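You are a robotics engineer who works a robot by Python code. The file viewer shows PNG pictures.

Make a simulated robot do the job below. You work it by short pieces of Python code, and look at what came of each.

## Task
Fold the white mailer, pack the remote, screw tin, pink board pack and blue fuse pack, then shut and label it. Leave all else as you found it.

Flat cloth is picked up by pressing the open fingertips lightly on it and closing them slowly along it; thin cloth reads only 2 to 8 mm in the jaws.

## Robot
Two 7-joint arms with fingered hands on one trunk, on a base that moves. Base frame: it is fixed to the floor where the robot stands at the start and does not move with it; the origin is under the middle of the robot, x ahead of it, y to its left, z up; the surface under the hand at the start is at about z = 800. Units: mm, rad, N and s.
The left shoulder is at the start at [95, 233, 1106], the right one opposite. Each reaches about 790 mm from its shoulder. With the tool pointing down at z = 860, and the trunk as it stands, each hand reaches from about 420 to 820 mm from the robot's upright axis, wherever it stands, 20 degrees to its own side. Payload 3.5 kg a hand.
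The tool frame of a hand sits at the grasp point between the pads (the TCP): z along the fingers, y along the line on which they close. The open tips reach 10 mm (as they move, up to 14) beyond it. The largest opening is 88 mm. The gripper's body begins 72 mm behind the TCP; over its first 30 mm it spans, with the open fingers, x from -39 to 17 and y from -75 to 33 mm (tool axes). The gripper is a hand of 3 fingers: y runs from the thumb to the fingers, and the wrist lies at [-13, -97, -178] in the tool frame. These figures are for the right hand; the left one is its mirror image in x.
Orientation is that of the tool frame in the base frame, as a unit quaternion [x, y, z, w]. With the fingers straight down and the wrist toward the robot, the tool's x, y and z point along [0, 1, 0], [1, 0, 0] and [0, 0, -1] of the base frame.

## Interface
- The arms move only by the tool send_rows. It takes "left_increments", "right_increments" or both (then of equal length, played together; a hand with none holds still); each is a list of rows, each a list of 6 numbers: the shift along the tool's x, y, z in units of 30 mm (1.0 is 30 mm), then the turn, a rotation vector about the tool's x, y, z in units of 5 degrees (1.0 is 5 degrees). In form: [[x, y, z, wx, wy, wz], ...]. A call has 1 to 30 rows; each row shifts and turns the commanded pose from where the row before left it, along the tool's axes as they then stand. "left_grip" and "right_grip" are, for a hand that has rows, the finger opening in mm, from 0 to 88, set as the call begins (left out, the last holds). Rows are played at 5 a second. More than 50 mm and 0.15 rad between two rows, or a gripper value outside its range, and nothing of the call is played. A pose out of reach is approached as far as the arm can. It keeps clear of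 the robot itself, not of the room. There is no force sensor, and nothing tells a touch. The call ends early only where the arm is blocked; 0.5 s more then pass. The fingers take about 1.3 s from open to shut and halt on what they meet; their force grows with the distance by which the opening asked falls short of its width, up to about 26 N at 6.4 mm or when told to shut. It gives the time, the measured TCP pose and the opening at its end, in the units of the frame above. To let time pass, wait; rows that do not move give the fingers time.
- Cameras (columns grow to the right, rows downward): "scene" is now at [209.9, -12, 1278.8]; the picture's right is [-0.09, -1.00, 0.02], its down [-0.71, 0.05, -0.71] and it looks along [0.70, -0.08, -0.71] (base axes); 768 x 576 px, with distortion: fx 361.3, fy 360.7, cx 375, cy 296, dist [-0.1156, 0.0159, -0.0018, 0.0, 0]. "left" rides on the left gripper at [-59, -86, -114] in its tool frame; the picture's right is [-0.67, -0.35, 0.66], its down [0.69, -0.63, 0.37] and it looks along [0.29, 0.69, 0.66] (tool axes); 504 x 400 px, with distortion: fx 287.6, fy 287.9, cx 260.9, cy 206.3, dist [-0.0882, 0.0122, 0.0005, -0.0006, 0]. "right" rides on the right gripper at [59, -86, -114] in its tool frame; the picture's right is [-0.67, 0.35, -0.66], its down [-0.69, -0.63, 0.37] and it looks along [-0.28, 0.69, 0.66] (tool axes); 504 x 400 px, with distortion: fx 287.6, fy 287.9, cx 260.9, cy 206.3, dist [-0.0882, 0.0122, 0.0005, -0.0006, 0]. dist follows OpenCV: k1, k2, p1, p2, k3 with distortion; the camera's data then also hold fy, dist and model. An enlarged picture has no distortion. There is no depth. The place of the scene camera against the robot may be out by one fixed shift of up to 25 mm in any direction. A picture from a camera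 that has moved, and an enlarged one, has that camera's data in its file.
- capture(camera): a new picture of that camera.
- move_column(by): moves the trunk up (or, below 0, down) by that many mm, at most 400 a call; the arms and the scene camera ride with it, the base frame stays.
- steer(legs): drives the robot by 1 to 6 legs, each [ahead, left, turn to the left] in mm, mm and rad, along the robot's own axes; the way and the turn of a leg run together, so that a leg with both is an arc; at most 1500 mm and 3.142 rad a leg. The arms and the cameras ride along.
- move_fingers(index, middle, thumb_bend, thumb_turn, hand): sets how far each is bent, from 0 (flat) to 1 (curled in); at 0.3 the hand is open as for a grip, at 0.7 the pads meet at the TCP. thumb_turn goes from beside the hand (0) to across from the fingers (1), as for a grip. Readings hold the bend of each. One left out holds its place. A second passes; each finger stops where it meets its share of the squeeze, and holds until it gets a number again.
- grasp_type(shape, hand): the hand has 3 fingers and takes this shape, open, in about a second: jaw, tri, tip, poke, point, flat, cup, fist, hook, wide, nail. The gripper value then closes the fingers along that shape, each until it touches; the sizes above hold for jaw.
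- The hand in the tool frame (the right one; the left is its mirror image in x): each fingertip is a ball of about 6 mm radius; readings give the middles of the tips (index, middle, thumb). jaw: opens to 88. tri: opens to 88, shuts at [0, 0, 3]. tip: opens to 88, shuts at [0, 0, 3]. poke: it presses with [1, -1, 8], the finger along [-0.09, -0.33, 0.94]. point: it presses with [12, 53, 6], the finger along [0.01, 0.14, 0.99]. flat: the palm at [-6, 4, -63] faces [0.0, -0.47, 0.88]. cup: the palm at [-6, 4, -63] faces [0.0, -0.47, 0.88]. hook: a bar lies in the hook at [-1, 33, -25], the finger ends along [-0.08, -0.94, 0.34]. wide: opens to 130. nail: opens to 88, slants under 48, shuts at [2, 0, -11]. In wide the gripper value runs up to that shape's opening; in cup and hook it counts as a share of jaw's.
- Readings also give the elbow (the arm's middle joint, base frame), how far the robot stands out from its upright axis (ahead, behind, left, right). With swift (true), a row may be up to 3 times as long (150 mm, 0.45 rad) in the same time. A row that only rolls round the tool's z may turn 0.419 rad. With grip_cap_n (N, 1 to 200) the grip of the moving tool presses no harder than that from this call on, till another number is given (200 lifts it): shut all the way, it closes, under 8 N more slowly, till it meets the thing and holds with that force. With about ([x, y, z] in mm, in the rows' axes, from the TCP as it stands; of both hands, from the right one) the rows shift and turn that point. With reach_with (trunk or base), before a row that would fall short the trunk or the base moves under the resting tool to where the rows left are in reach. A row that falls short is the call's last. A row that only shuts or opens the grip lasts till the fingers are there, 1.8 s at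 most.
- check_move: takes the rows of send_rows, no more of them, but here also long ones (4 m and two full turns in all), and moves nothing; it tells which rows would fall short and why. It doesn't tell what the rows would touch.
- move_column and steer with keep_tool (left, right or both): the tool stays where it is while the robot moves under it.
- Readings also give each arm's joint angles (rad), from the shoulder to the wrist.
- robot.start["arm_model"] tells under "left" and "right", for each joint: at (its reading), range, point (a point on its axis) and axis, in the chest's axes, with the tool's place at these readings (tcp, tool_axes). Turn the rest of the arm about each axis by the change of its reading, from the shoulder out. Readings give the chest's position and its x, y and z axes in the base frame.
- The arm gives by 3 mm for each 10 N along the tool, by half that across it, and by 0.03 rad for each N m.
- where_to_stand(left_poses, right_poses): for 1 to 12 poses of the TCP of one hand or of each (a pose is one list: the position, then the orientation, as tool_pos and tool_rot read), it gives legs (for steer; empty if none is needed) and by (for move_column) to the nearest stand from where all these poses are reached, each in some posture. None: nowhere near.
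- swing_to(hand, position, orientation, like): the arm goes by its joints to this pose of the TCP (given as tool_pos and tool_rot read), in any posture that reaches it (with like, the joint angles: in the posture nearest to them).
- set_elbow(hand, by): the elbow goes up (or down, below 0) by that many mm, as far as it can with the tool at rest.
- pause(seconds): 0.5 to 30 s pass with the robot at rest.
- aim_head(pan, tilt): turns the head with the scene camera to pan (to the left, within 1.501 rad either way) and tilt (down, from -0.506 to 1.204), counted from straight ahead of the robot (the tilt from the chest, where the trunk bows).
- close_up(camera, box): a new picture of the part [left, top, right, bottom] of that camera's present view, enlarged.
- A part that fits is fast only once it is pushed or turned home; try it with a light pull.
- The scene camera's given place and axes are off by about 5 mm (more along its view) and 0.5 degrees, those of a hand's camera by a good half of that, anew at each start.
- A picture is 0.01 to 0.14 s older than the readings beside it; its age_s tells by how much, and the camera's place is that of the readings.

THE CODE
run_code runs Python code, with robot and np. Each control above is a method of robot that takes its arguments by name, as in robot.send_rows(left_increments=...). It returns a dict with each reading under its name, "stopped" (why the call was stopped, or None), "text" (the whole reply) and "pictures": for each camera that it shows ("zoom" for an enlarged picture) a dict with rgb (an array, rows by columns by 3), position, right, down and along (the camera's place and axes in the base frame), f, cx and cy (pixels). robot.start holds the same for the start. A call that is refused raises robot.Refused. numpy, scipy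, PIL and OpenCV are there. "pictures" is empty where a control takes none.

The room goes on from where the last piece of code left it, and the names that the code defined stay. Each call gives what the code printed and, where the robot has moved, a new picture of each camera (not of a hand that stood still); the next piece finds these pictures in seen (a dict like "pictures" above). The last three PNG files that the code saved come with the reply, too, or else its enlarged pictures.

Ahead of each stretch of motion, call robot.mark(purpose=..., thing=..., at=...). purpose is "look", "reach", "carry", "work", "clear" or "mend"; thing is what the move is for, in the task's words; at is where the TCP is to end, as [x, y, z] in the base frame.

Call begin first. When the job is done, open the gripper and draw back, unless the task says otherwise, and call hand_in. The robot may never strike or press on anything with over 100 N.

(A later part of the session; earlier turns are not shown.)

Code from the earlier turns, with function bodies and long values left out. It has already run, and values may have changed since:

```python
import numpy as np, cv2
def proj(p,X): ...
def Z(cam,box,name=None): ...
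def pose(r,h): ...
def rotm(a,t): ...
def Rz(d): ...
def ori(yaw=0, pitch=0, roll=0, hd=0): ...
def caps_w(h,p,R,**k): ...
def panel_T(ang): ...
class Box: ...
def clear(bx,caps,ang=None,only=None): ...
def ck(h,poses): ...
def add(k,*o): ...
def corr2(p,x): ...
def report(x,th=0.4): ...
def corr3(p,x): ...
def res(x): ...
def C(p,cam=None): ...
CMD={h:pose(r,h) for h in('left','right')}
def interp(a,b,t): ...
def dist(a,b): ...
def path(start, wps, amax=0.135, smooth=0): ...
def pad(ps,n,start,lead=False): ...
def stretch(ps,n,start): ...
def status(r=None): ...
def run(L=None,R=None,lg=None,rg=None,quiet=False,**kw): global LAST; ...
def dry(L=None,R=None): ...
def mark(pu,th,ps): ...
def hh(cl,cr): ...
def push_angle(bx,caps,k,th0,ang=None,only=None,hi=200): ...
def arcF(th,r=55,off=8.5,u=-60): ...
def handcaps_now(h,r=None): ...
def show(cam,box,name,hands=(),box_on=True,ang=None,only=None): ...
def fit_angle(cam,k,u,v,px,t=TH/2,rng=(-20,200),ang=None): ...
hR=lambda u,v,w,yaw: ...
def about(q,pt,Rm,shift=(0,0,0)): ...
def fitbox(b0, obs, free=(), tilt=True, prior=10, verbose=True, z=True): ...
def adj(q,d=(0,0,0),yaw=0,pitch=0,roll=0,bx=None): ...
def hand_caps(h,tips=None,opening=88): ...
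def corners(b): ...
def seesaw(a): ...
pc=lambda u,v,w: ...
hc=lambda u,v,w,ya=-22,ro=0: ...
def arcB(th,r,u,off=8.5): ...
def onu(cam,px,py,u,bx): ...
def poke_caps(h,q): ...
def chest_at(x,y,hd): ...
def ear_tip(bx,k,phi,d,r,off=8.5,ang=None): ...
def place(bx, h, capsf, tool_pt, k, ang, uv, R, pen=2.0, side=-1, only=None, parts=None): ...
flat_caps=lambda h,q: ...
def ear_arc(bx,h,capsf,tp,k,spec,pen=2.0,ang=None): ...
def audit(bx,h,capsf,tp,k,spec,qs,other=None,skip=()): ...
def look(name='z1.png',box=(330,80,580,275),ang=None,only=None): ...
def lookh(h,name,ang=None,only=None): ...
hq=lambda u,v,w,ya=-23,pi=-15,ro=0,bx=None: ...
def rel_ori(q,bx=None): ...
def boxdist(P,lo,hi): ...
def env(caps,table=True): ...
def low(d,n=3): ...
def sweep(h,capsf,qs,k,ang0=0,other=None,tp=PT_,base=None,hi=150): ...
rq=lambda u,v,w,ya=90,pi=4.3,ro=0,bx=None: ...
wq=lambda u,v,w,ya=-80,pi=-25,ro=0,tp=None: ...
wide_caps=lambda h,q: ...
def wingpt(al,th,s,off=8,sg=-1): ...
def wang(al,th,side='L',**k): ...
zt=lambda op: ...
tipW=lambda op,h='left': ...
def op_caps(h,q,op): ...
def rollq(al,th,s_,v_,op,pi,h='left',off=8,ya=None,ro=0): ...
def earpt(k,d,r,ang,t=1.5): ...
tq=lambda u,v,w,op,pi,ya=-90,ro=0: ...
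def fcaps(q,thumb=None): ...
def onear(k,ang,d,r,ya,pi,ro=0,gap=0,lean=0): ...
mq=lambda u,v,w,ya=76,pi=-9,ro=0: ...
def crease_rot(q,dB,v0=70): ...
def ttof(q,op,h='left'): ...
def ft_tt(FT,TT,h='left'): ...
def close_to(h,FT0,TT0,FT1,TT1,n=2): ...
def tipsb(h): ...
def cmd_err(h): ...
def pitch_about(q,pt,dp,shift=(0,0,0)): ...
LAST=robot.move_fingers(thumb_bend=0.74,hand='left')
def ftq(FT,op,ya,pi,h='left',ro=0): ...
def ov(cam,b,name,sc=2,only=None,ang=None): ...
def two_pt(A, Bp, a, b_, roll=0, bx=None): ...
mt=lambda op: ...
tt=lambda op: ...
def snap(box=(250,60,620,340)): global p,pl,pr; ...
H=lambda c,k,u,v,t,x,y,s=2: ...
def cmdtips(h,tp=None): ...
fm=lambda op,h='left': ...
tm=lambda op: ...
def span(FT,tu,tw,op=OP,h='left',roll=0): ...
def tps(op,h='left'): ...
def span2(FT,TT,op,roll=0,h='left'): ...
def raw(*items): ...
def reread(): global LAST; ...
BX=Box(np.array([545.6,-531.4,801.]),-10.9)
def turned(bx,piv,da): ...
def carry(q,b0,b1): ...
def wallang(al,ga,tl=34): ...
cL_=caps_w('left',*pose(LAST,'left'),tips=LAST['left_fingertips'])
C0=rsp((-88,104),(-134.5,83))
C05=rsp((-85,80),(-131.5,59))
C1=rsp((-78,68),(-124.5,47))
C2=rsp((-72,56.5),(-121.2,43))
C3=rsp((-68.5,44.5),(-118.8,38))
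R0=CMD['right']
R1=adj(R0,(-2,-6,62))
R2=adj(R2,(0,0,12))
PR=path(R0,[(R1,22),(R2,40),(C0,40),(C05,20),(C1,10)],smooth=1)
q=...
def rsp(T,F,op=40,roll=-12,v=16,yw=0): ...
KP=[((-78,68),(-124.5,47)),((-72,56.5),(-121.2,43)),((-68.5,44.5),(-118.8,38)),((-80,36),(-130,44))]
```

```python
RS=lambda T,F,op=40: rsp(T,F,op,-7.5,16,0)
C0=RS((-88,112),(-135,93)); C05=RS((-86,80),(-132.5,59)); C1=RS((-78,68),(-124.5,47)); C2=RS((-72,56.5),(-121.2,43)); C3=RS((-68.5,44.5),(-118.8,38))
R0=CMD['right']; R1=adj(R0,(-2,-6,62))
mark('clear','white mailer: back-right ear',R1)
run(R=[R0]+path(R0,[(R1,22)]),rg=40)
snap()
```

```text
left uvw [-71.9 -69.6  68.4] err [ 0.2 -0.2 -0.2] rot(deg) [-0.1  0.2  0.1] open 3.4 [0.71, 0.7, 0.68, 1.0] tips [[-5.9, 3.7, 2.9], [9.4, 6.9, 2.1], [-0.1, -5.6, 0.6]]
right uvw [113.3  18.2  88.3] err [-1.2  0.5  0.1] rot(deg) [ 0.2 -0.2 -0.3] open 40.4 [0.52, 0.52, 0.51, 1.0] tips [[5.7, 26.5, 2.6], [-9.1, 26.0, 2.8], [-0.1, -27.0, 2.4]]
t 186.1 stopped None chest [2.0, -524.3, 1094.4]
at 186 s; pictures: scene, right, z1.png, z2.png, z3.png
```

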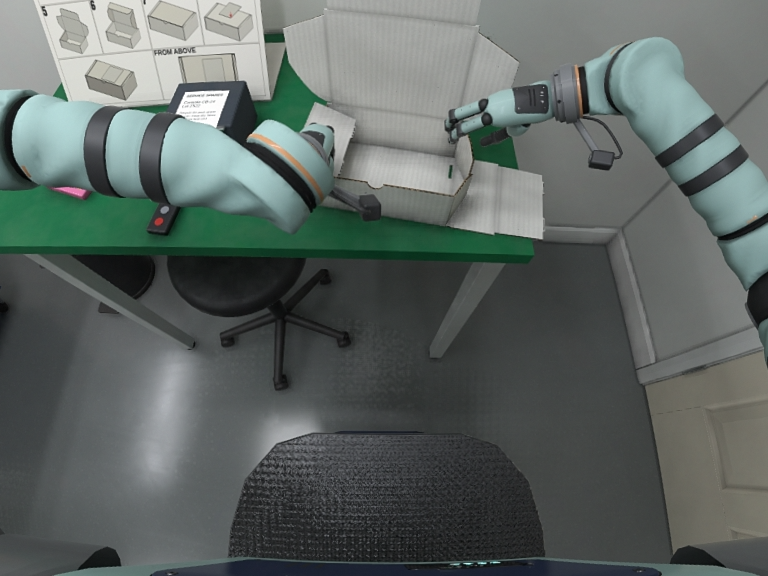

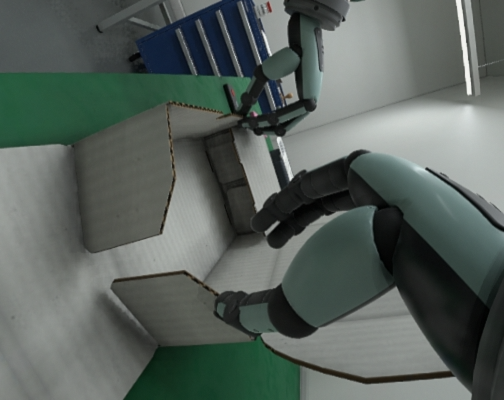

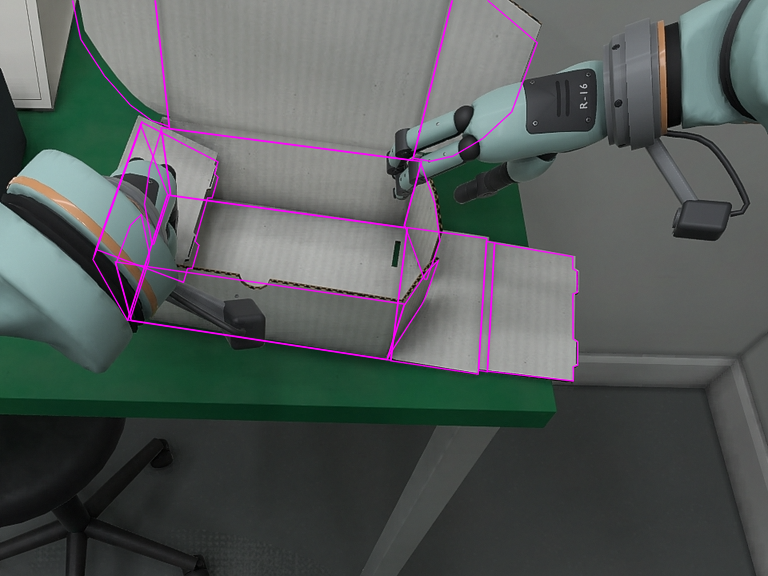

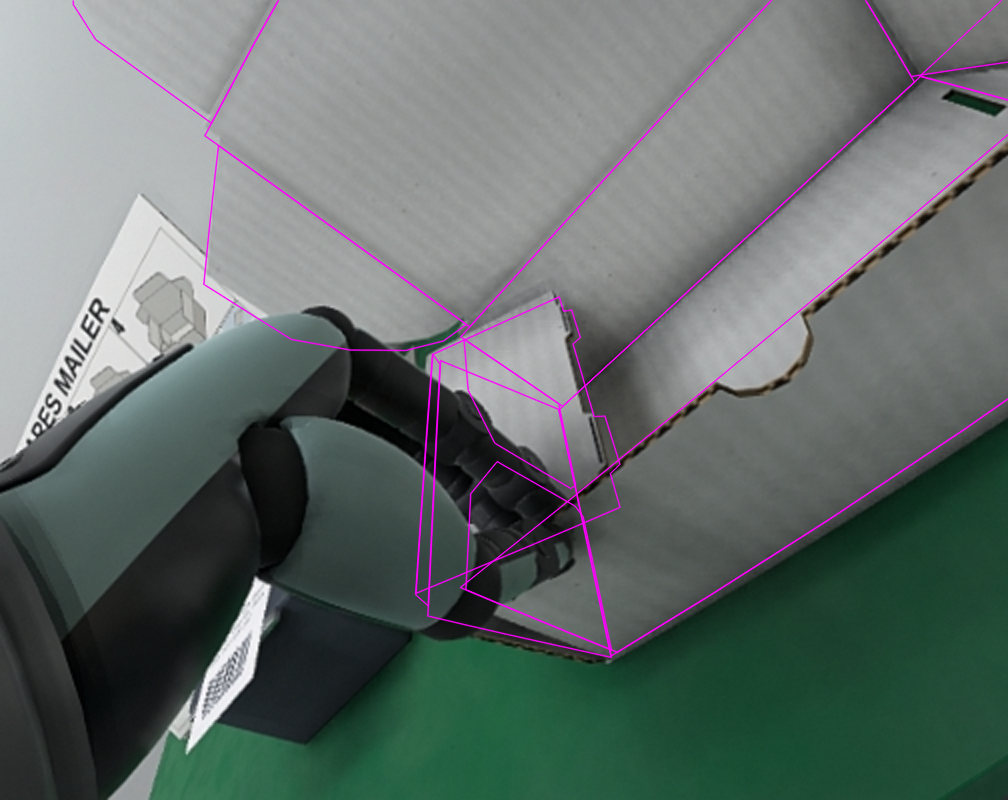

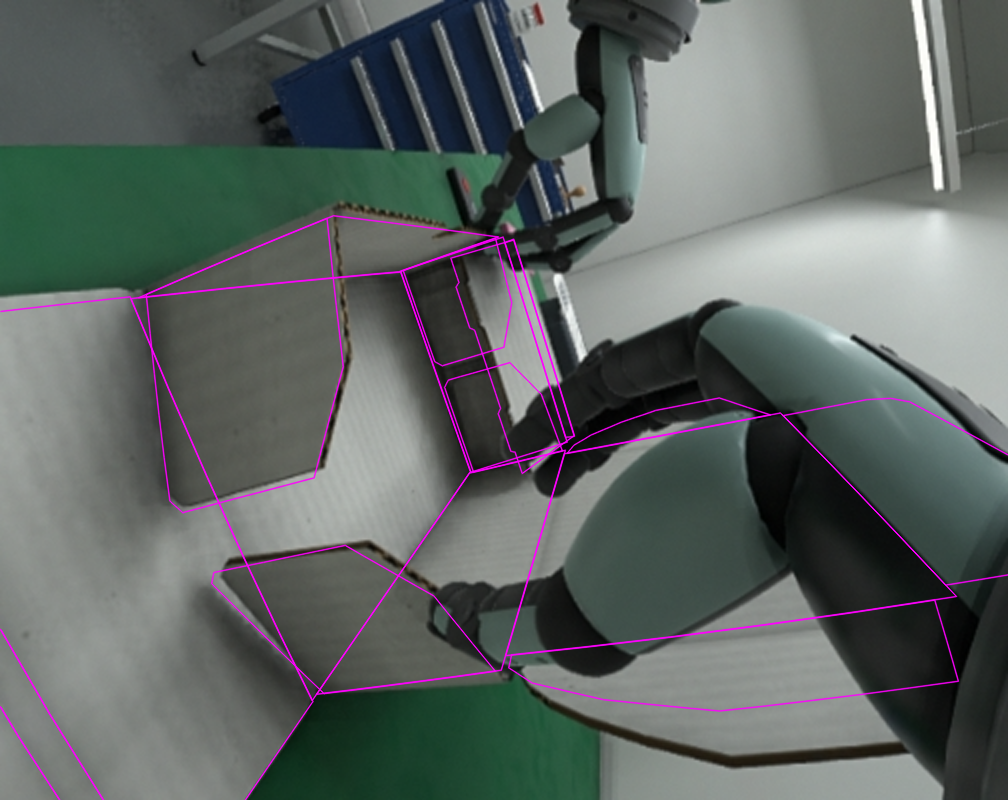

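```python
zs=Z('scene',(425,120,505,200)); zr=Z('right',(60,220,280,370)); zr2=Z('right',(195,110,295,245))
raw((zs,1),(zr,2),(zr2,2))
for Bq in (89,86,84,82):
    A={**BX.ang,'B':Bq}; Ts=panel_T(A); f=lambda k,u,v:BX.w(Ts[k][0]@[u,v,1.5]+Ts[k][1])
    print(Bq,[proj(zs,f(*x))[0].round() for x in (('B',105,138),('eBR',170,120),('eBR',145,133.5))],[(proj(zr,f(*x))[0]*2).round() for x in (('eBR',170,77),('eBR',170,120),('B',105,138),('eFR',170,-77),('eFR',170,-120))])
```

```text
89 [array([366.,  45.]), array([432., 328.]), array([414., 194.])] [array([245., 340.]), array([544., 277.]), array([878., 551.]), array([172., 209.]), array([472., 129.])]
86 [array([367.,  34.]), array([437., 308.]), array([417., 175.])] [array([267., 339.]), array([575., 293.]), array([885., 572.]), array([172., 209.]), array([472., 129.])]
84 [array([368.,  28.]), array([440., 294.]), array([419., 163.])] [array([282., 339.]), array([596., 304.]), array([888., 586.]), array([172., 209.]), array([472., 129.])]
82 [array([368.,  21.]), array([443., 281.]), array([421., 151.])] [array([297., 339.]), array([616., 316.]), array([891., 600.]), array([172., 209.]), array([472., 129.])]
at 186 s; pictures: z1.png, z2.png, z3.png
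```

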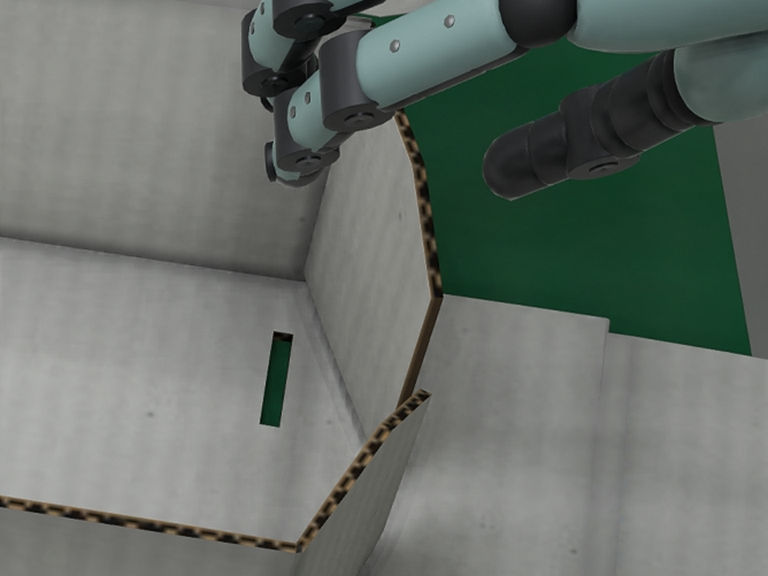

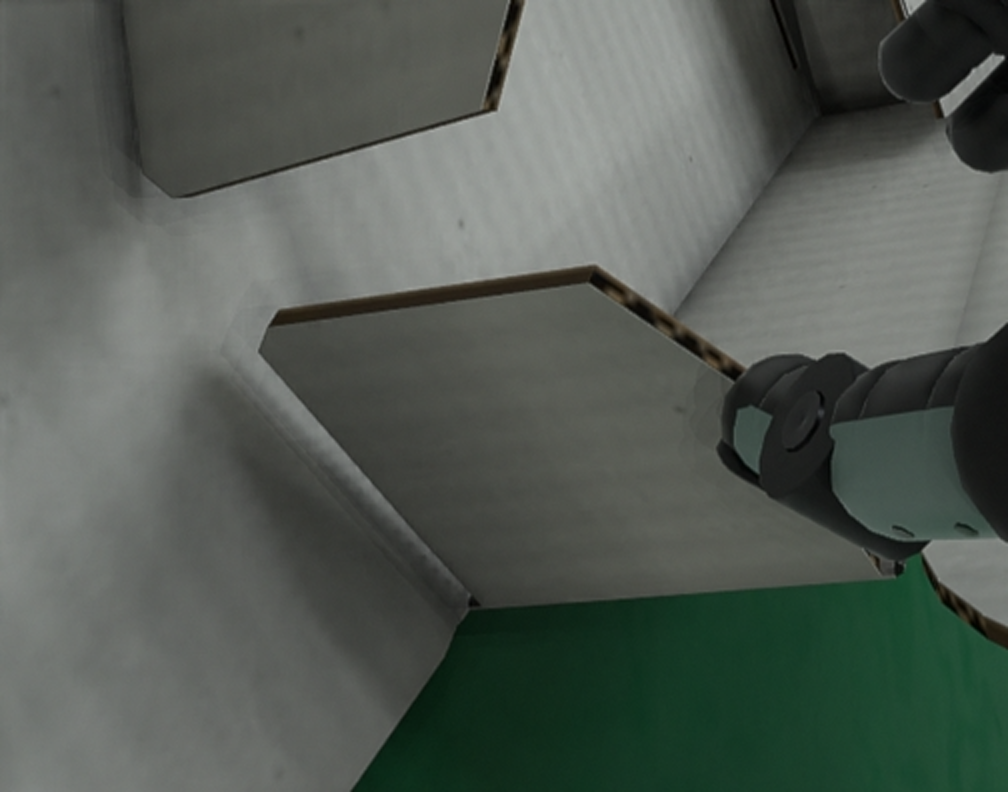

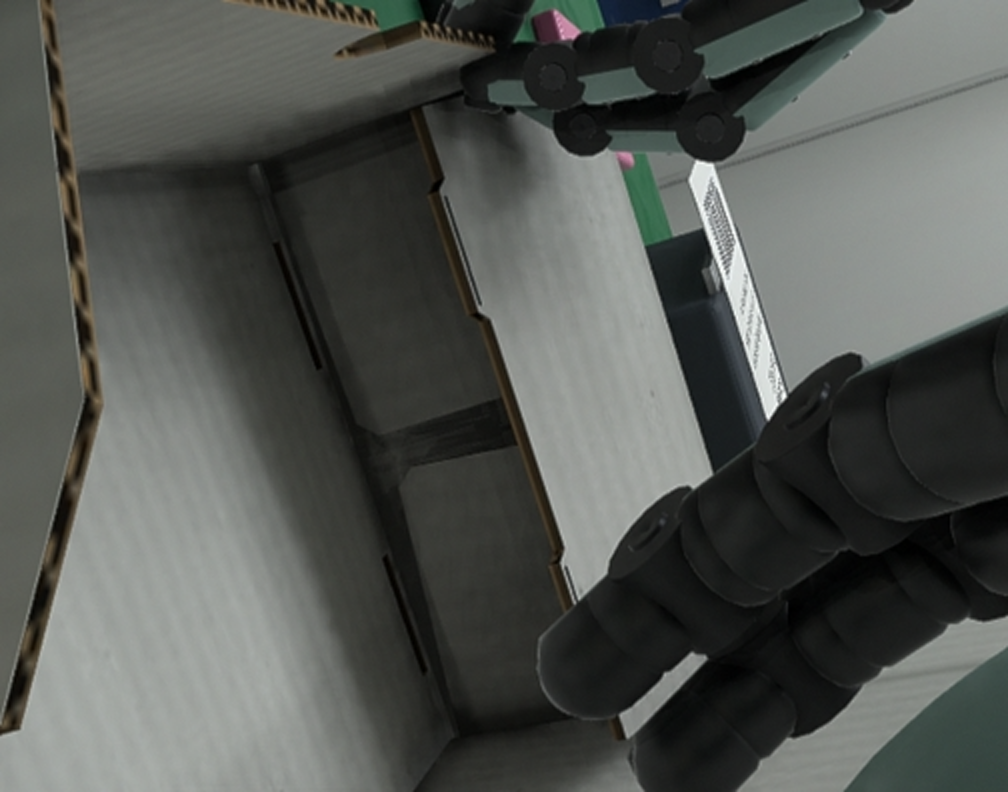

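```python
BX.ang.update(B=85)
R2=adj(interp(R1,C0,0.4),(0,0,12))
PR=path(CMD['right'],[(R2,40),(C0,40),(C05,18)],smooth=1)
cL_=handcaps_now('left')
for q in PR:
    c=caps_w('right',*q,tips=tps(40,'right')); print(BX.b(q[0]),low(clear(BX,c),3),hh(cL_,c))
dry(R=PR)
```

```text
[77.6 15.9 95.9] [('eBR', 22.9, 'thumb'), ('dR', 29.3, 'wrist'), ('lid', 46.1, 'thumbtip')] (114.3, 'palm', 'idx')
[ 40.7  14.1 102.5] [('dR', 43.4, 'wrist'), ('lid', 50.6, 'thumbtip'), ('B', 53.8, 'thumbtip')] (78.7, 'idx', 'idx')
[  3.7  12.4 105.9] [('lid', 54.0, 'midtip'), ('tuck', 54.2, 'wrist'), ('iL', 54.3, 'idxtip')] (48.8, 'idx', 'idx')
[-33.2  10.7 106.4] [('iL', 36.5, 'idxtip'), ('eBL', 51.2, 'midtip'), ('lid', 53.9, 'midtip')] (36.4, 'idx', 'idx')
[-70.2   8.9 105.9] [('iL', 19.7, 'idxtip'), ('tL', 24.8, 'idxtip'), ('eBL', 28.5, 'midtip')] (40.7, 'mid', 'idx')
[-99.1   8.1 101.8] [('iL', 5.8, 'idxtip'), ('tL', 6.3, 'idxtip'), ('oL', 13.0, 'idxtip')] (41.9, 'mid', 'thenar')
[-110.5    9.1   89.8] [('tL', 4.4, 'idxtip'), ('oL', 5.0, 'idxtip'), ('iL', 6.4, 'idxtip')] (41.2, 'wrist', 'cam')
[-110.8   11.2   72.7] [('oL', 4.7, 'idxtip'), ('tL', 7.6, 'midtip'), ('iL', 8.5, 'thumbtip')] (27.4, 'palm', 'cam')
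8 rows; ['right hand would fall short: row 8 (row 8: the arm is stretched; short by 16.0 mm and 0.017 rad; the last pose is in reach with the trunk moved by -50.0 mm; with reach_with the robot looks for a place from which the rows are in reach)']
at 186 s; pictures: scene
```

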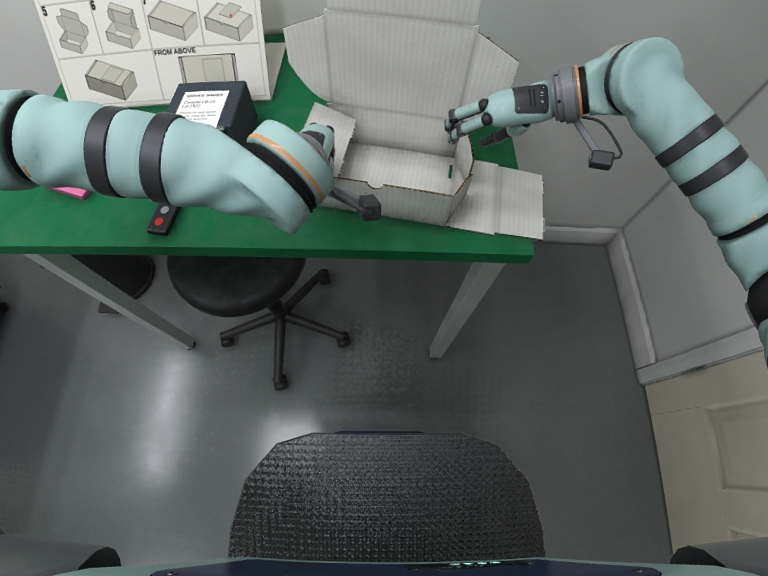

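```python
RS=lambda T,F,op=40: rsp(T,F,op,-12,16,0)
C0=RS((-85,101),(-136,95)); C05=RS((-84,80),(-134.5,71)); C1=RS((-79,68),(-129.5,59)); C2=RS((-73,57),(-124,54)); C3=RS((-69,45),(-120,48))
C4=two_pt((-93.5,16,36),(-115.5,16,40.5),tm(11),fm(11,'right'),0); M=rotm(BX.R[:,0],np.radians(12)); P_=BX.w(-100,16,45); C4=(P_+M@(C4[0]-P_),M@C4[1])
R2=adj(interp(R1,C0,0.4),(0,0,12))
PR=path(CMD['right'],[(R2,40),(adj(C0,(25,0,8)),40),(C0,25),(C05,15)],smooth=1)
for q in PR+[C1,C2,C3,C4]:
    c=caps_w('right',*q,tips=tps(40,'right')); print(BX.b(q[0]),rel_ori(q).round(),low(clear(BX,c),3),hh(cL_,c))
dry(R=PR+[C1,C2,C3,C4,adj(C4,(-8,0,-10))])
```

```text
[77.2 15.2 95.2] [107. -16. -21.] [('eBR', 22.3, 'thumb'), ('dR', 29.6, 'wrist'), ('lid', 46.4, 'thumbtip')] (114.8, 'palm', 'idx')
[ 39.8  12.7 101.4] [104. -12. -19.] [('dR', 38.3, 'wrist'), ('lid', 51.3, 'thumbtip'), ('eBR', 53.5, 'thumb')] (79.2, 'idx', 'idx')
[  2.1  10.  105.2] [100.  -7. -16.] [('iL', 54.7, 'idxtip'), ('lid', 56.3, 'thumbtip'), ('tuck', 58.0, 'wrist')] (47.3, 'idx', 'idx')
[-35.8   7.  106.9] [ 96.  -2. -14.] [('iL', 38.6, 'idxtip'), ('eBL', 52.7, 'midtip'), ('tL', 56.2, 'idxtip')] (32.2, 'idx', 'idx')
[-71.1   4.6 106.6] [ 93.   2. -13.] [('iL', 23.1, 'idxtip'), ('tL', 26.3, 'idxtip'), ('oL', 32.3, 'idxtip')] (36.9, 'mid', 'idx')
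[-96.6   3.8 101.8] [ 92.   5. -12.] [('iL', 10.7, 'idxtip'), ('tL', 11.3, 'idxtip'), ('oL', 18.1, 'idxtip')] (31.8, 'idx', 'thenar')
[-107.9    5.1   91.6] [ 91.   7. -12.] [('tL', 7.5, 'idxtip'), ('iL', 8.9, 'idxtip'), ('oL', 10.6, 'idxtip')] (30.2, 'mid', 'thenar')
[-109.7    7.8   78.4] [ 91.   8. -12.] [('oL', 4.5, 'idxtip'), ('tL', 4.6, 'idxtip'), ('iL', 8.8, 'thumbtip')] (20.4, 'palm', 'cam')
[-104.7   10.3   66.7] [ 91.   8. -12.] [('iL', -0.1, 'thumbtip'), ('oL', 1.6, 'idxtip'), ('tL', 3.8, 'mid')] (17.4, 'palm', 'cam')
[-98.6  11.9  58.9] [ 92.   2. -12.] [('iL', -6.5, 'thumbtip'), ('oL', -2.6, 'idxtip'), ('tL', -0.4, 'idx')] (29.1, 'palm', 'cam')
[-94.2  13.8  50. ] [ 94.  -5. -12.] [('iL', -7.5, 'thumb'), ('oL', -5.7, 'idx'), ('tL', -4.8, 'idx')] (30.0, 'mid', 'palm')
[-103.8   15.9   40.1] [ 99. -15. -14.] [('iL', -9.0, 'thumb'), ('oL', -0.3, 'idx'), ('tL', -0.3, 'idx')] (29.5, 'mid', 'palm')
13 rows; ['every row is in reach']
at 186 s; pictures: scene
```

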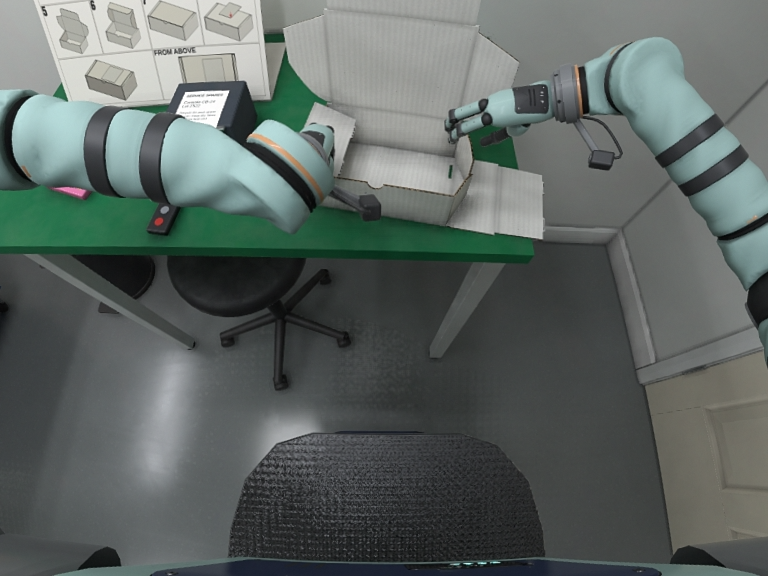

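```python
mark('reach','white mailer: left side wall',C05)
run(R=PR)
print(tipsb('right'))
snap()
```

```text
left uvw [-72.5 -69.8  68.3] err [-0.4 -0.4 -0.3] rot(deg) [-0.1  0.2  0.1] open 3.9 [0.71, 0.7, 0.67, 1.0] tips [[-5.0, 2.1, 2.5], [8.7, 6.5, 1.0], [-0.4, -5.4, 1.1]]
right uvw [-108.1   10.3   78.5] err [1.6 2.6 0.1] rot(deg) [ 0.  -0.2 -0.4] open 40.4 [0.52, 0.52, 0.51, 1.0] tips [[5.7, 26.5, 2.6], [-9.1, 26.0, 2.8], [-0.1, -27.0, 2.4]]
t 188.9 stopped None chest [2.4, -522.9, 1096.1]
[[-133.7    5.2   70.9]
 [-133.7   19.7   73.7]
 [ -81.1   11.1   80.3]]
at 189 s; pictures: scene, right, z1.png, z2.png, z3.png
```

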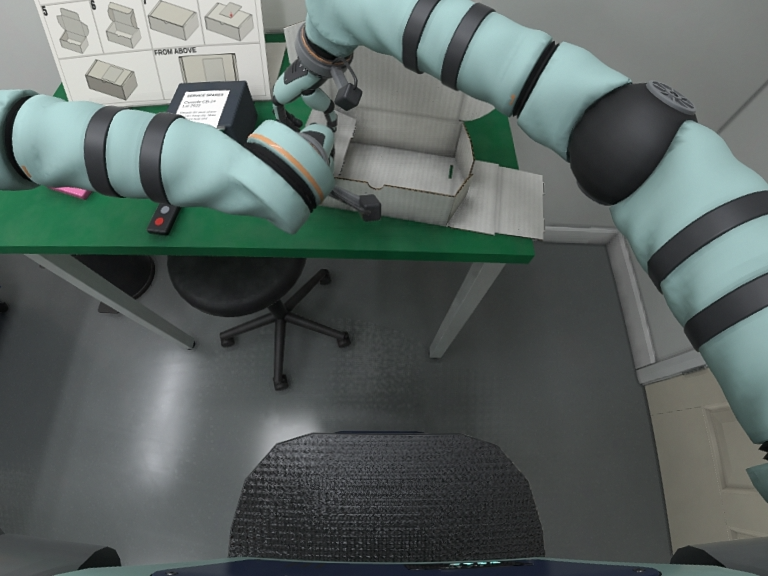

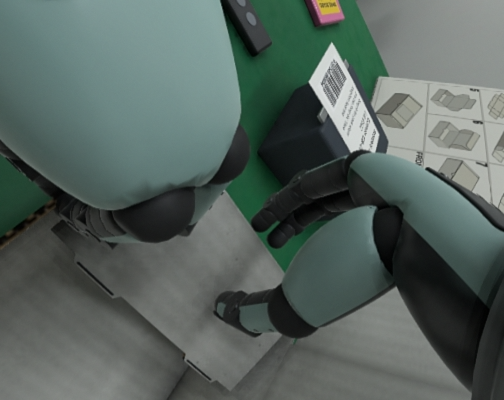

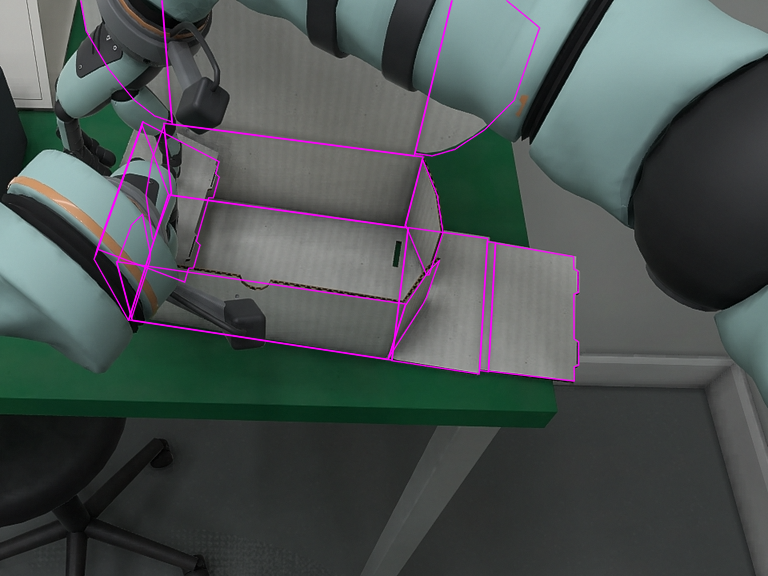

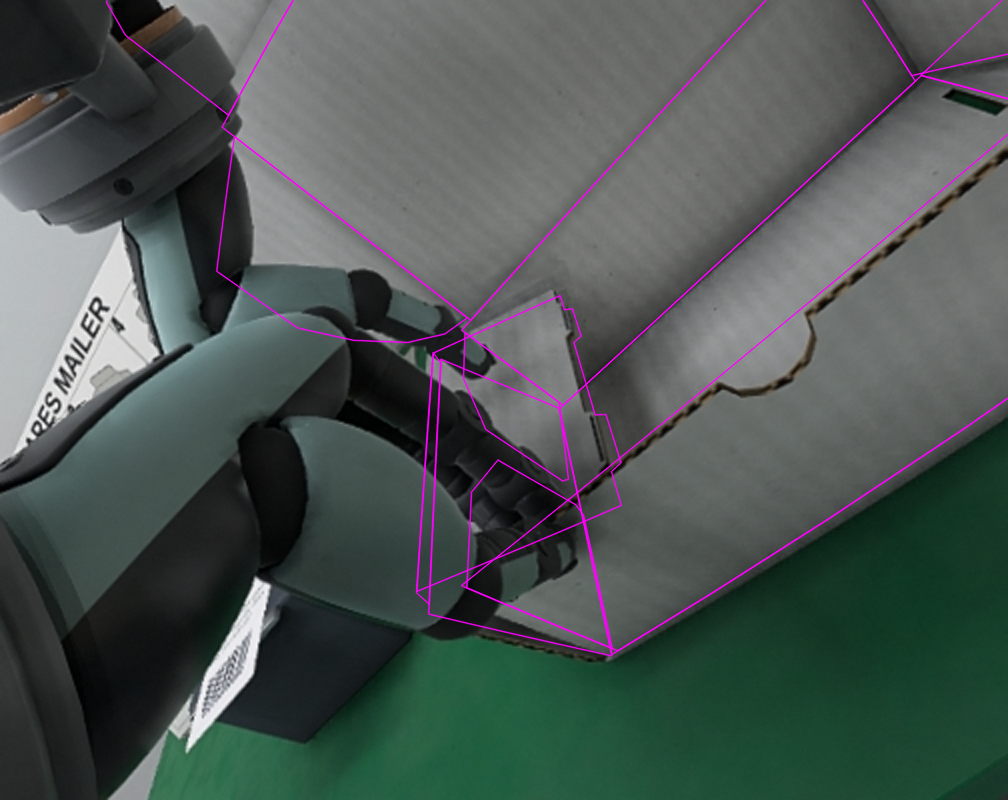

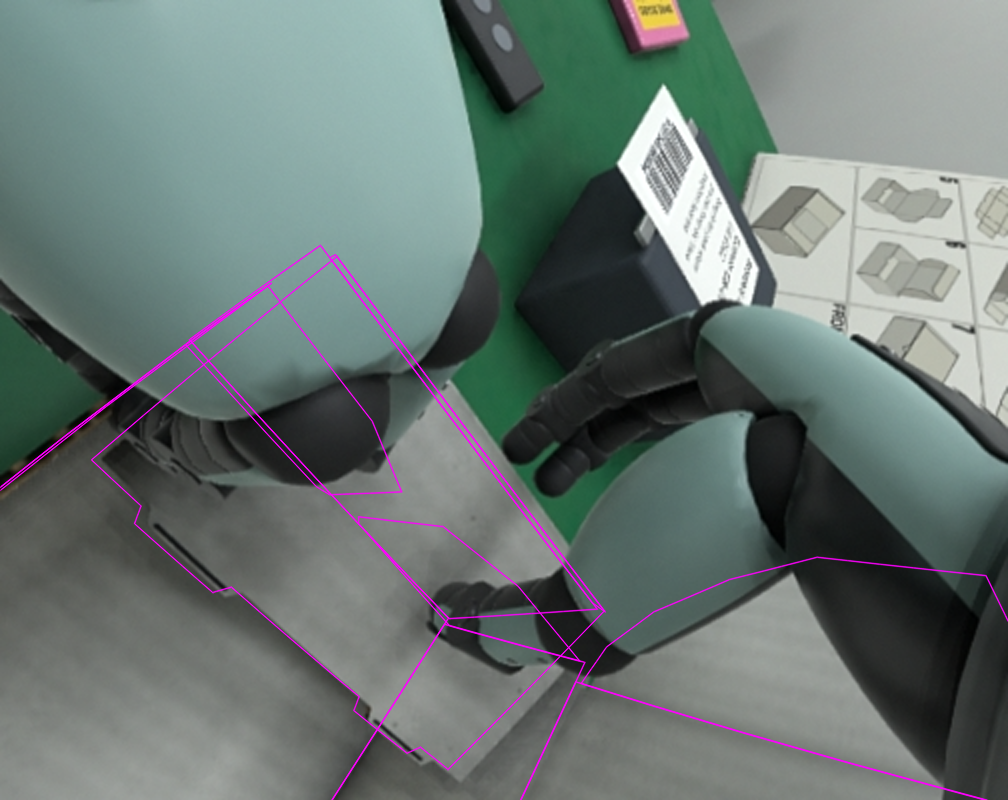

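```python
D1,D2,D3=adj(C1,(-3.5,-2,0)),adj(C2,(-2.5,-2,0)),adj(C3,(-1.5,-2,0))
PR=path(CMD['right'],[(D1,12),(D2,6),(D3,6)],smooth=0)
mark('work','white mailer: roll left inner wall',D3)
run(R=PR)
print(tipsb('right'))
BX.ang.update(oL=86,tL=34,iL=104)
snap()
```

```text
left uvw [-72.7 -69.3  67.9] err [-0.6  0.1 -0.7] rot(deg) [0.1 0.  0.2] open 3.8 [0.71, 0.71, 0.67, 1.0] tips [[-5.0, 2.1, 2.5], [9.8, 7.3, 1.2], [-0.4, -5.4, 1.1]]
right uvw [-96.   15.2  50.5] err [-0.3  3.4  0.5] rot(deg) [ 0.  -0.4 -0.6] open 40.7 [0.52, 0.52, 0.52, 1.0] tips [[5.7, 26.5, 2.6], [-9.1, 26.0, 2.8], [0.0, -26.6, 3.1]]
t 190.4 stopped None chest [2.6, -523.1, 1096.1]
[[-122.4    8.8   48.8]
 [-122.4   23.4   51.7]
 [ -69.8   17.2   45.5]]
at 190 s; pictures: scene, right, z1.png, z2.png, z3.png
```

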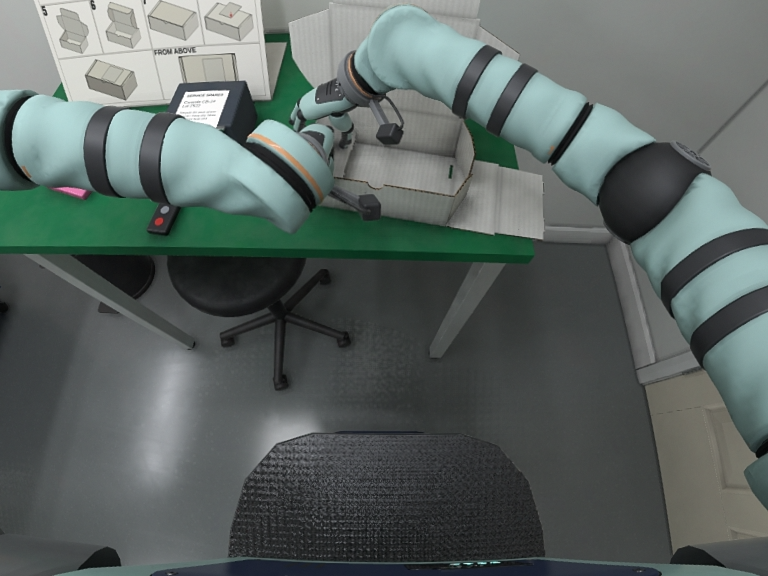

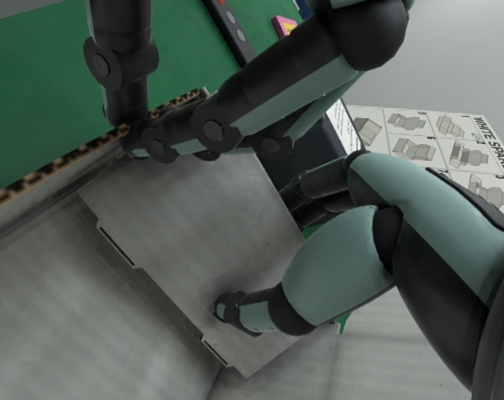

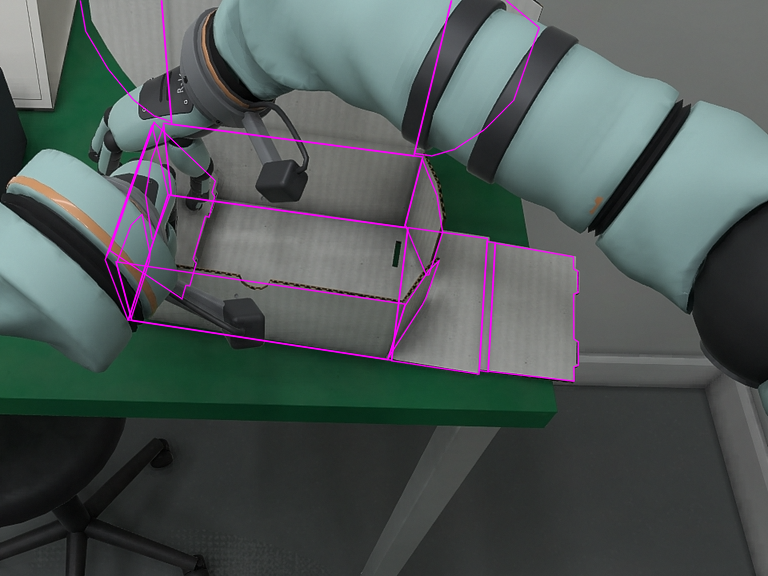

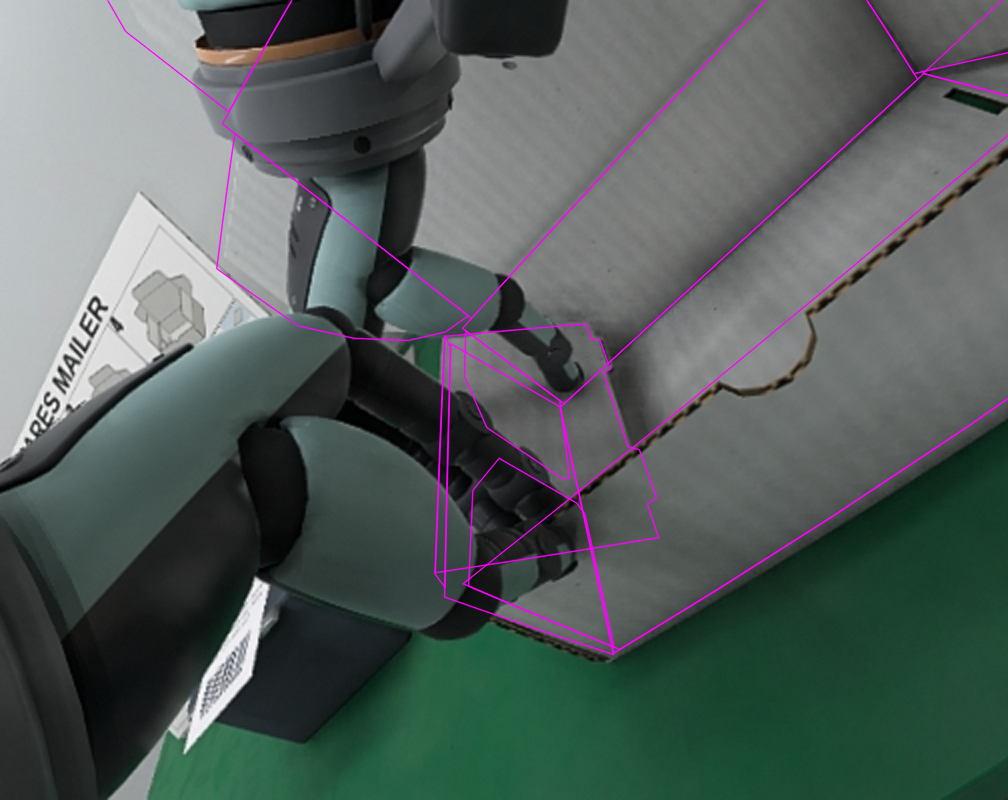

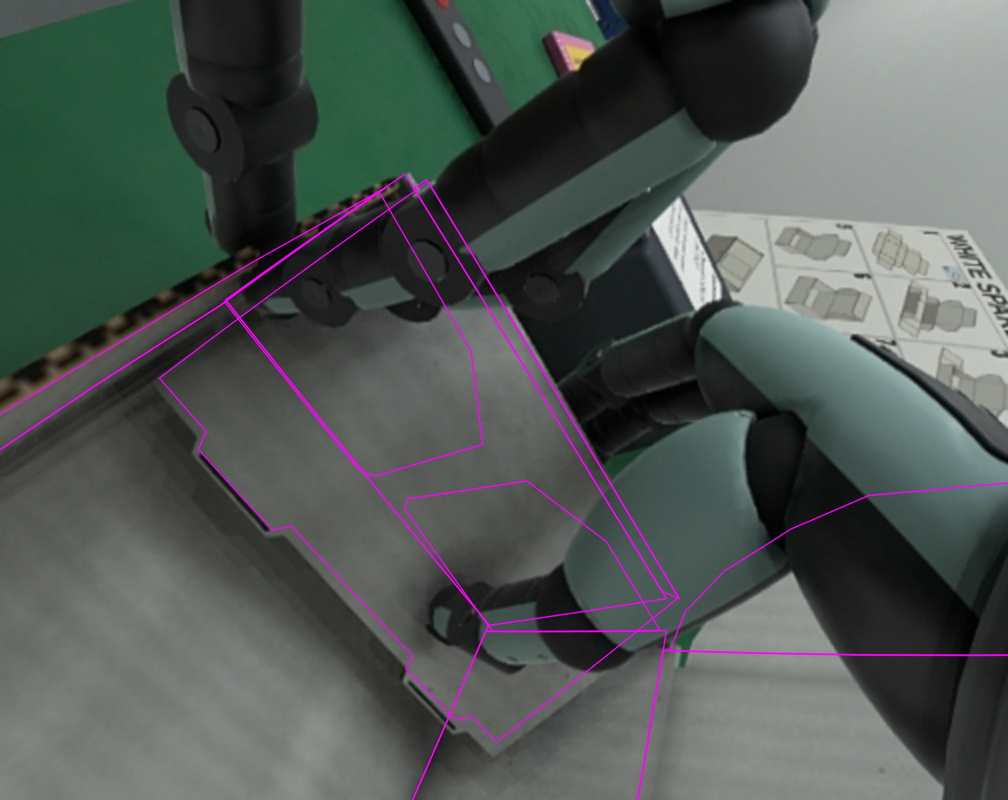

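```python
zs=Z('scene',(425,120,505,200)); zl=Z('left',(195,140,275,200))
raw((zs,1),(zl,2))
for Bq in (86,84,82,80):
    A={**BX.ang,'B':Bq}; Ts=panel_T(A); f=lambda k,u,v:BX.w(Ts[k][0]@[u,v,1.5]+Ts[k][1])
    print(Bq,[proj(zs,f(*x))[0].round() for x in (('B',105,138),('eBR',170,120),('eFR',170,-120),('base',102,51))])
```

```text
86 [array([370.,  34.]), array([440., 308.]), array([429., 403.]), array([285., 341.])]
84 [array([371.,  27.]), array([443., 294.]), array([429., 403.]), array([285., 341.])]
82 [array([371.,  21.]), array([446., 281.]), array([429., 403.]), array([285., 341.])]
80 [array([372.,  15.]), array([449., 267.]), array([429., 403.]), array([285., 341.])]
at 190 s; pictures: z1.png, z2.png
```

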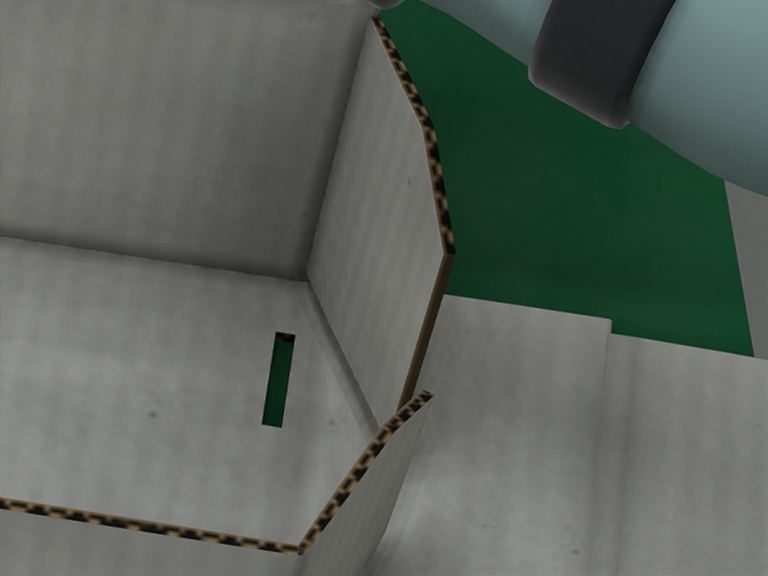

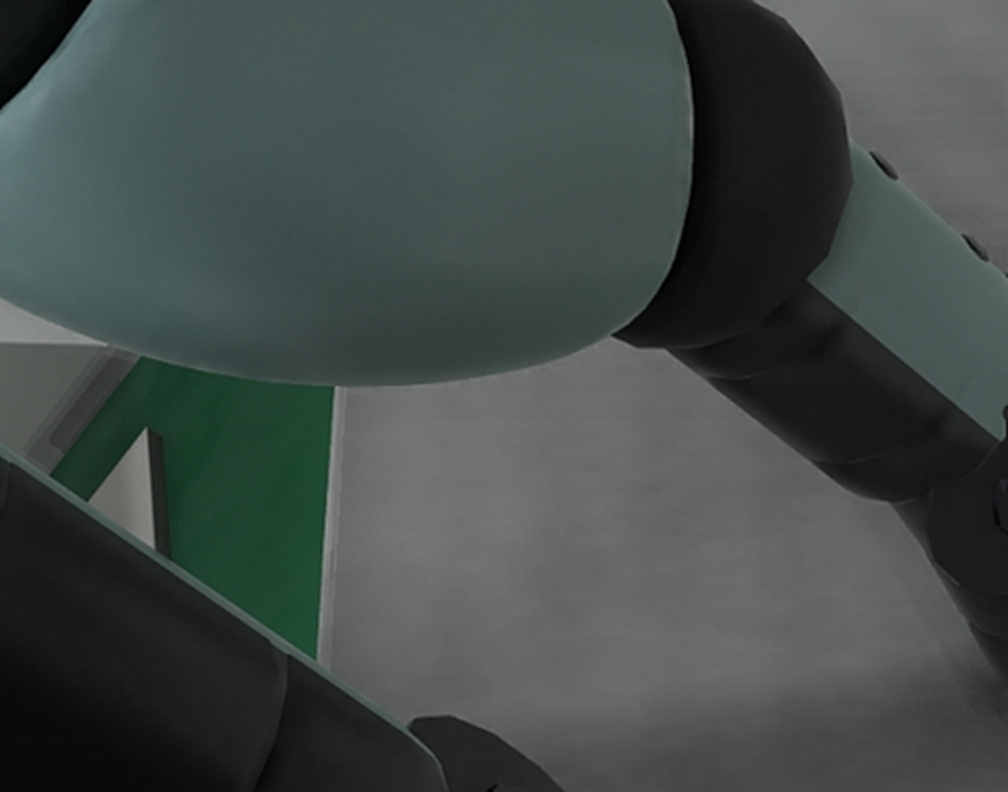

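```python
BX.ang.update(B=79.5,oL=89,tL=32,iL=103,eBR=69)
def earq(k,d,r,A,pitch=-20,roll=-30):
    # right hand pinching a right ear; fingers inside
    Ts=panel_T(A); P=earpt(k,d,r,A); e=A[k]; sg=1 if k[1]=='B' else -1
    R0=ori(90+sg*(90-e),pitch,roll,BX.hd); Rb=rotm(BX.R[:,0],np.radians(sg*(A[k[1]]-90)))
    return (BX.w(*P),Rb@R0)
cL_=handcaps_now('left')
for d,r,ro in ((48,28,-25),(35,30,-25),(35,30,-33),(28,32,-35)):
    for Bq in (79.5,89):
        A={**BX.ang,'B':Bq}; q=earq('eBR',d,r,A,-20,ro)
        c=caps_w('right',*q,tips=tps(24 if Bq<85 else 3,'right')); cl=clear(BX,c,A); cl.pop('eBR'); print(d,r,ro,Bq,BX.b(q[0]),rel_ori(q).round(),low(cl,4),ck('right',[q])[:40])
```

```text
48 28 -25 79.5 [122.2  31.   37.2] [107. -23. -14.] [('oR', 18.7, 'thumbtip'), ('dR', 27.1, 'palm'), ('eFR', 28.0, 'idx'), ('base', 30.1, 'idxtip')] every row is in reach
48 28 -25 89 [122.2  25.7  30.3] [111. -20. -24.] [('eFR', 15.5, 'idx'), ('oR', 17.9, 'thumbtip'), ('base', 20.6, 'idxtip'), ('dR', 27.1, 'palm')] every row is in reach
35 30 -25 79.5 [117.5  43.3  37. ] [107. -23. -14.] [('dR', 14.1, 'palm'), ('oR', 18.5, 'thumbtip'), ('B', 21.2, 'midtip'), ('base', 28.2, 'thumbtip')] every row is in reach
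35 30 -25 89 [117.5  37.9  32.1] [111. -20. -24.] [('dR', 14.1, 'palm'), ('B', 18.4, 'midtip'), ('oR', 19.7, 'thumbtip'), ('base', 21.4, 'idxtip')] every row is in reach
35 30 -33 79.5 [117.5  43.3  37. ] [107. -23. -22.] [('oR', 18.6, 'thumbtip'), ('B', 21.2, 'midtip'), ('dR', 25.2, 'palm'), ('base', 28.2, 'thumbtip')] every row is in reach
35 30 -33 89 [117.5  37.9  32.1] [111. -20. -32.] [('B', 18.7, 'midtip'), ('oR', 19.7, 'thumbtip'), ('base', 21.0, 'idxtip'), ('eFR', 22.9, 'idx')] every row is in reach
28 32 -35 79.5 [115.   50.1  37.7] [107. -23. -24.] [('B', 14.6, 'midtip'), ('oR', 19.4, 'thumbtip'), ('dR', 20.9, 'palm'), ('lid', 25.1, 'mid')] every row is in reach
28 32 -35 89 [115.   44.4  34. ] [111. -20. -34.] [('B', 11.9, 'midtip'), ('dR', 20.9, 'palm'), ('oR', 21.6, 'thumbtip'), ('base', 22.6, 'idxtip')] every row is in reach
at 190 s; pictures: scene
```

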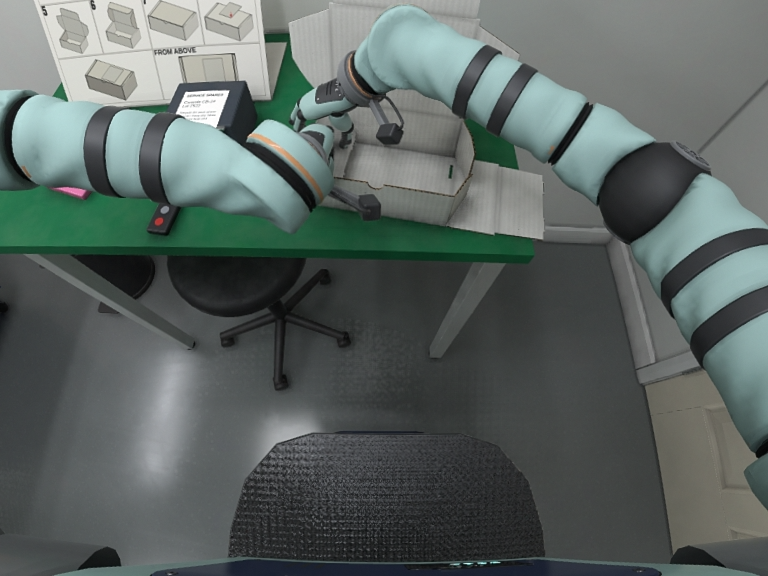

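```python
A0={**BX.ang,'B':79.5}
E0=earq('eBR',35,30,A0,-20,-30)
zax=E0[1][:,2]; Eup=adj(E0,(0,-14,62))
U1=adj(D3,(-7,-5,32)); U2=adj(C0,(2,-2,4)); U3=adj(interp(C0,Eup,0.5),(0,-6,10))
PR=path(CMD['right'],[(U1,18),(U2,22),(U3,40),(Eup,40),(adj(E0,(0,-3,14)),22),(E0,12)],smooth=1)
for q in PR:
    c=caps_w('right',*q,tips=tps(40,'right')); print(BX.b(q[0]),rel_ori(q).round(),low(clear(BX,c,{**A0,'oL':86,'iL':92}),3),hh(cL_,c))
dry(R=PR)
```

```text
[-99.3   9.2  66.5] [ 94.  -5. -12.] [('iL', -3.3, 'thumbtip'), ('oL', 4.7, 'idxtip'), ('tL', 5.7, 'idx')] (27.5, 'idx', 'thenar')
[-103.1    6.2   82.9] [ 93.  -3. -12.] [('tL', 9.8, 'idxtip'), ('iL', 9.8, 'thumbtip'), ('oL', 10.0, 'idxtip')] (28.1, 'idx', 'thenar')
[-100.2    3.7   96.7] [ 93.   1. -12.] [('tL', 13.4, 'idxtip'), ('iL', 14.6, 'idxtip'), ('oL', 16.8, 'idxtip')] (29.2, 'idx', 'thenar')
[-79.8   3.8 104.4] [ 93.   1. -12.] [('iL', 14.4, 'idxtip'), ('tL', 15.4, 'idxtip'), ('oL', 22.1, 'idxtip')] (34.7, 'idx', 'thenar')
[-45.6   6.2 107.4] [ 95.  -3. -13.] [('iL', 34.2, 'idxtip'), ('tL', 39.6, 'idxtip'), ('oL', 45.3, 'idxtip')] (33.5, 'idx', 'idx')
[ -8.    9.9 108.2] [ 98.  -8. -14.] [('iL', 55.6, 'idxtip'), ('lid', 65.8, 'midtip'), ('B', 68.2, 'thumbtip')] (44.0, 'idx', 'idx')
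[ 29.4  14.8 106.8] [100. -13. -15.] [('dR', 53.0, 'wrist'), ('lid', 59.7, 'thumbtip'), ('B', 61.3, 'thumbtip')] (74.2, 'idx', 'idx')
[ 66.6  20.8 103.7] [103. -17. -17.] [('eBR', 32.9, 'thumb'), ('dR', 39.1, 'wrist'), ('lid', 51.7, 'thumbtip')] (110.1, 'palm', 'idx')
[97.9 26.8 97.6] [105. -21. -18.] [('eBR', 11.1, 'thumbtip'), ('dR', 32.2, 'thumb'), ('B', 45.8, 'thumbtip')] (142.5, 'palm', 'idx')
[114.1  32.1  84.7] [107. -23. -19.] [('eBR', 6.2, 'thumbtip'), ('dR', 31.6, 'thumb'), ('lid', 43.9, 'midtip')] (161.4, 'palm', 'idx')
[117.5  36.8  66.5] [107. -23. -19.] [('eBR', 10.9, 'thumbtip'), ('dR', 27.6, 'palm'), ('B', 35.4, 'midtip')] (167.5, 'idx', 'idx')
[117.5  40.5  49.7] [107. -23. -19.] [('eBR', 13.3, 'thumbtip'), ('dR', 23.4, 'palm'), ('oR', 27.5, 'thumbtip')] (169.3, 'idx', 'idx')
[117.5  43.3  37. ] [107. -23. -19.] [('oR', 14.7, 'thumbtip'), ('eBR', 15.1, 'mid'), ('dR', 21.1, 'palm')] (171.7, 'idx', 'idx')
13 rows; ['every row is in reach']
at 190 s; pictures: scene
```

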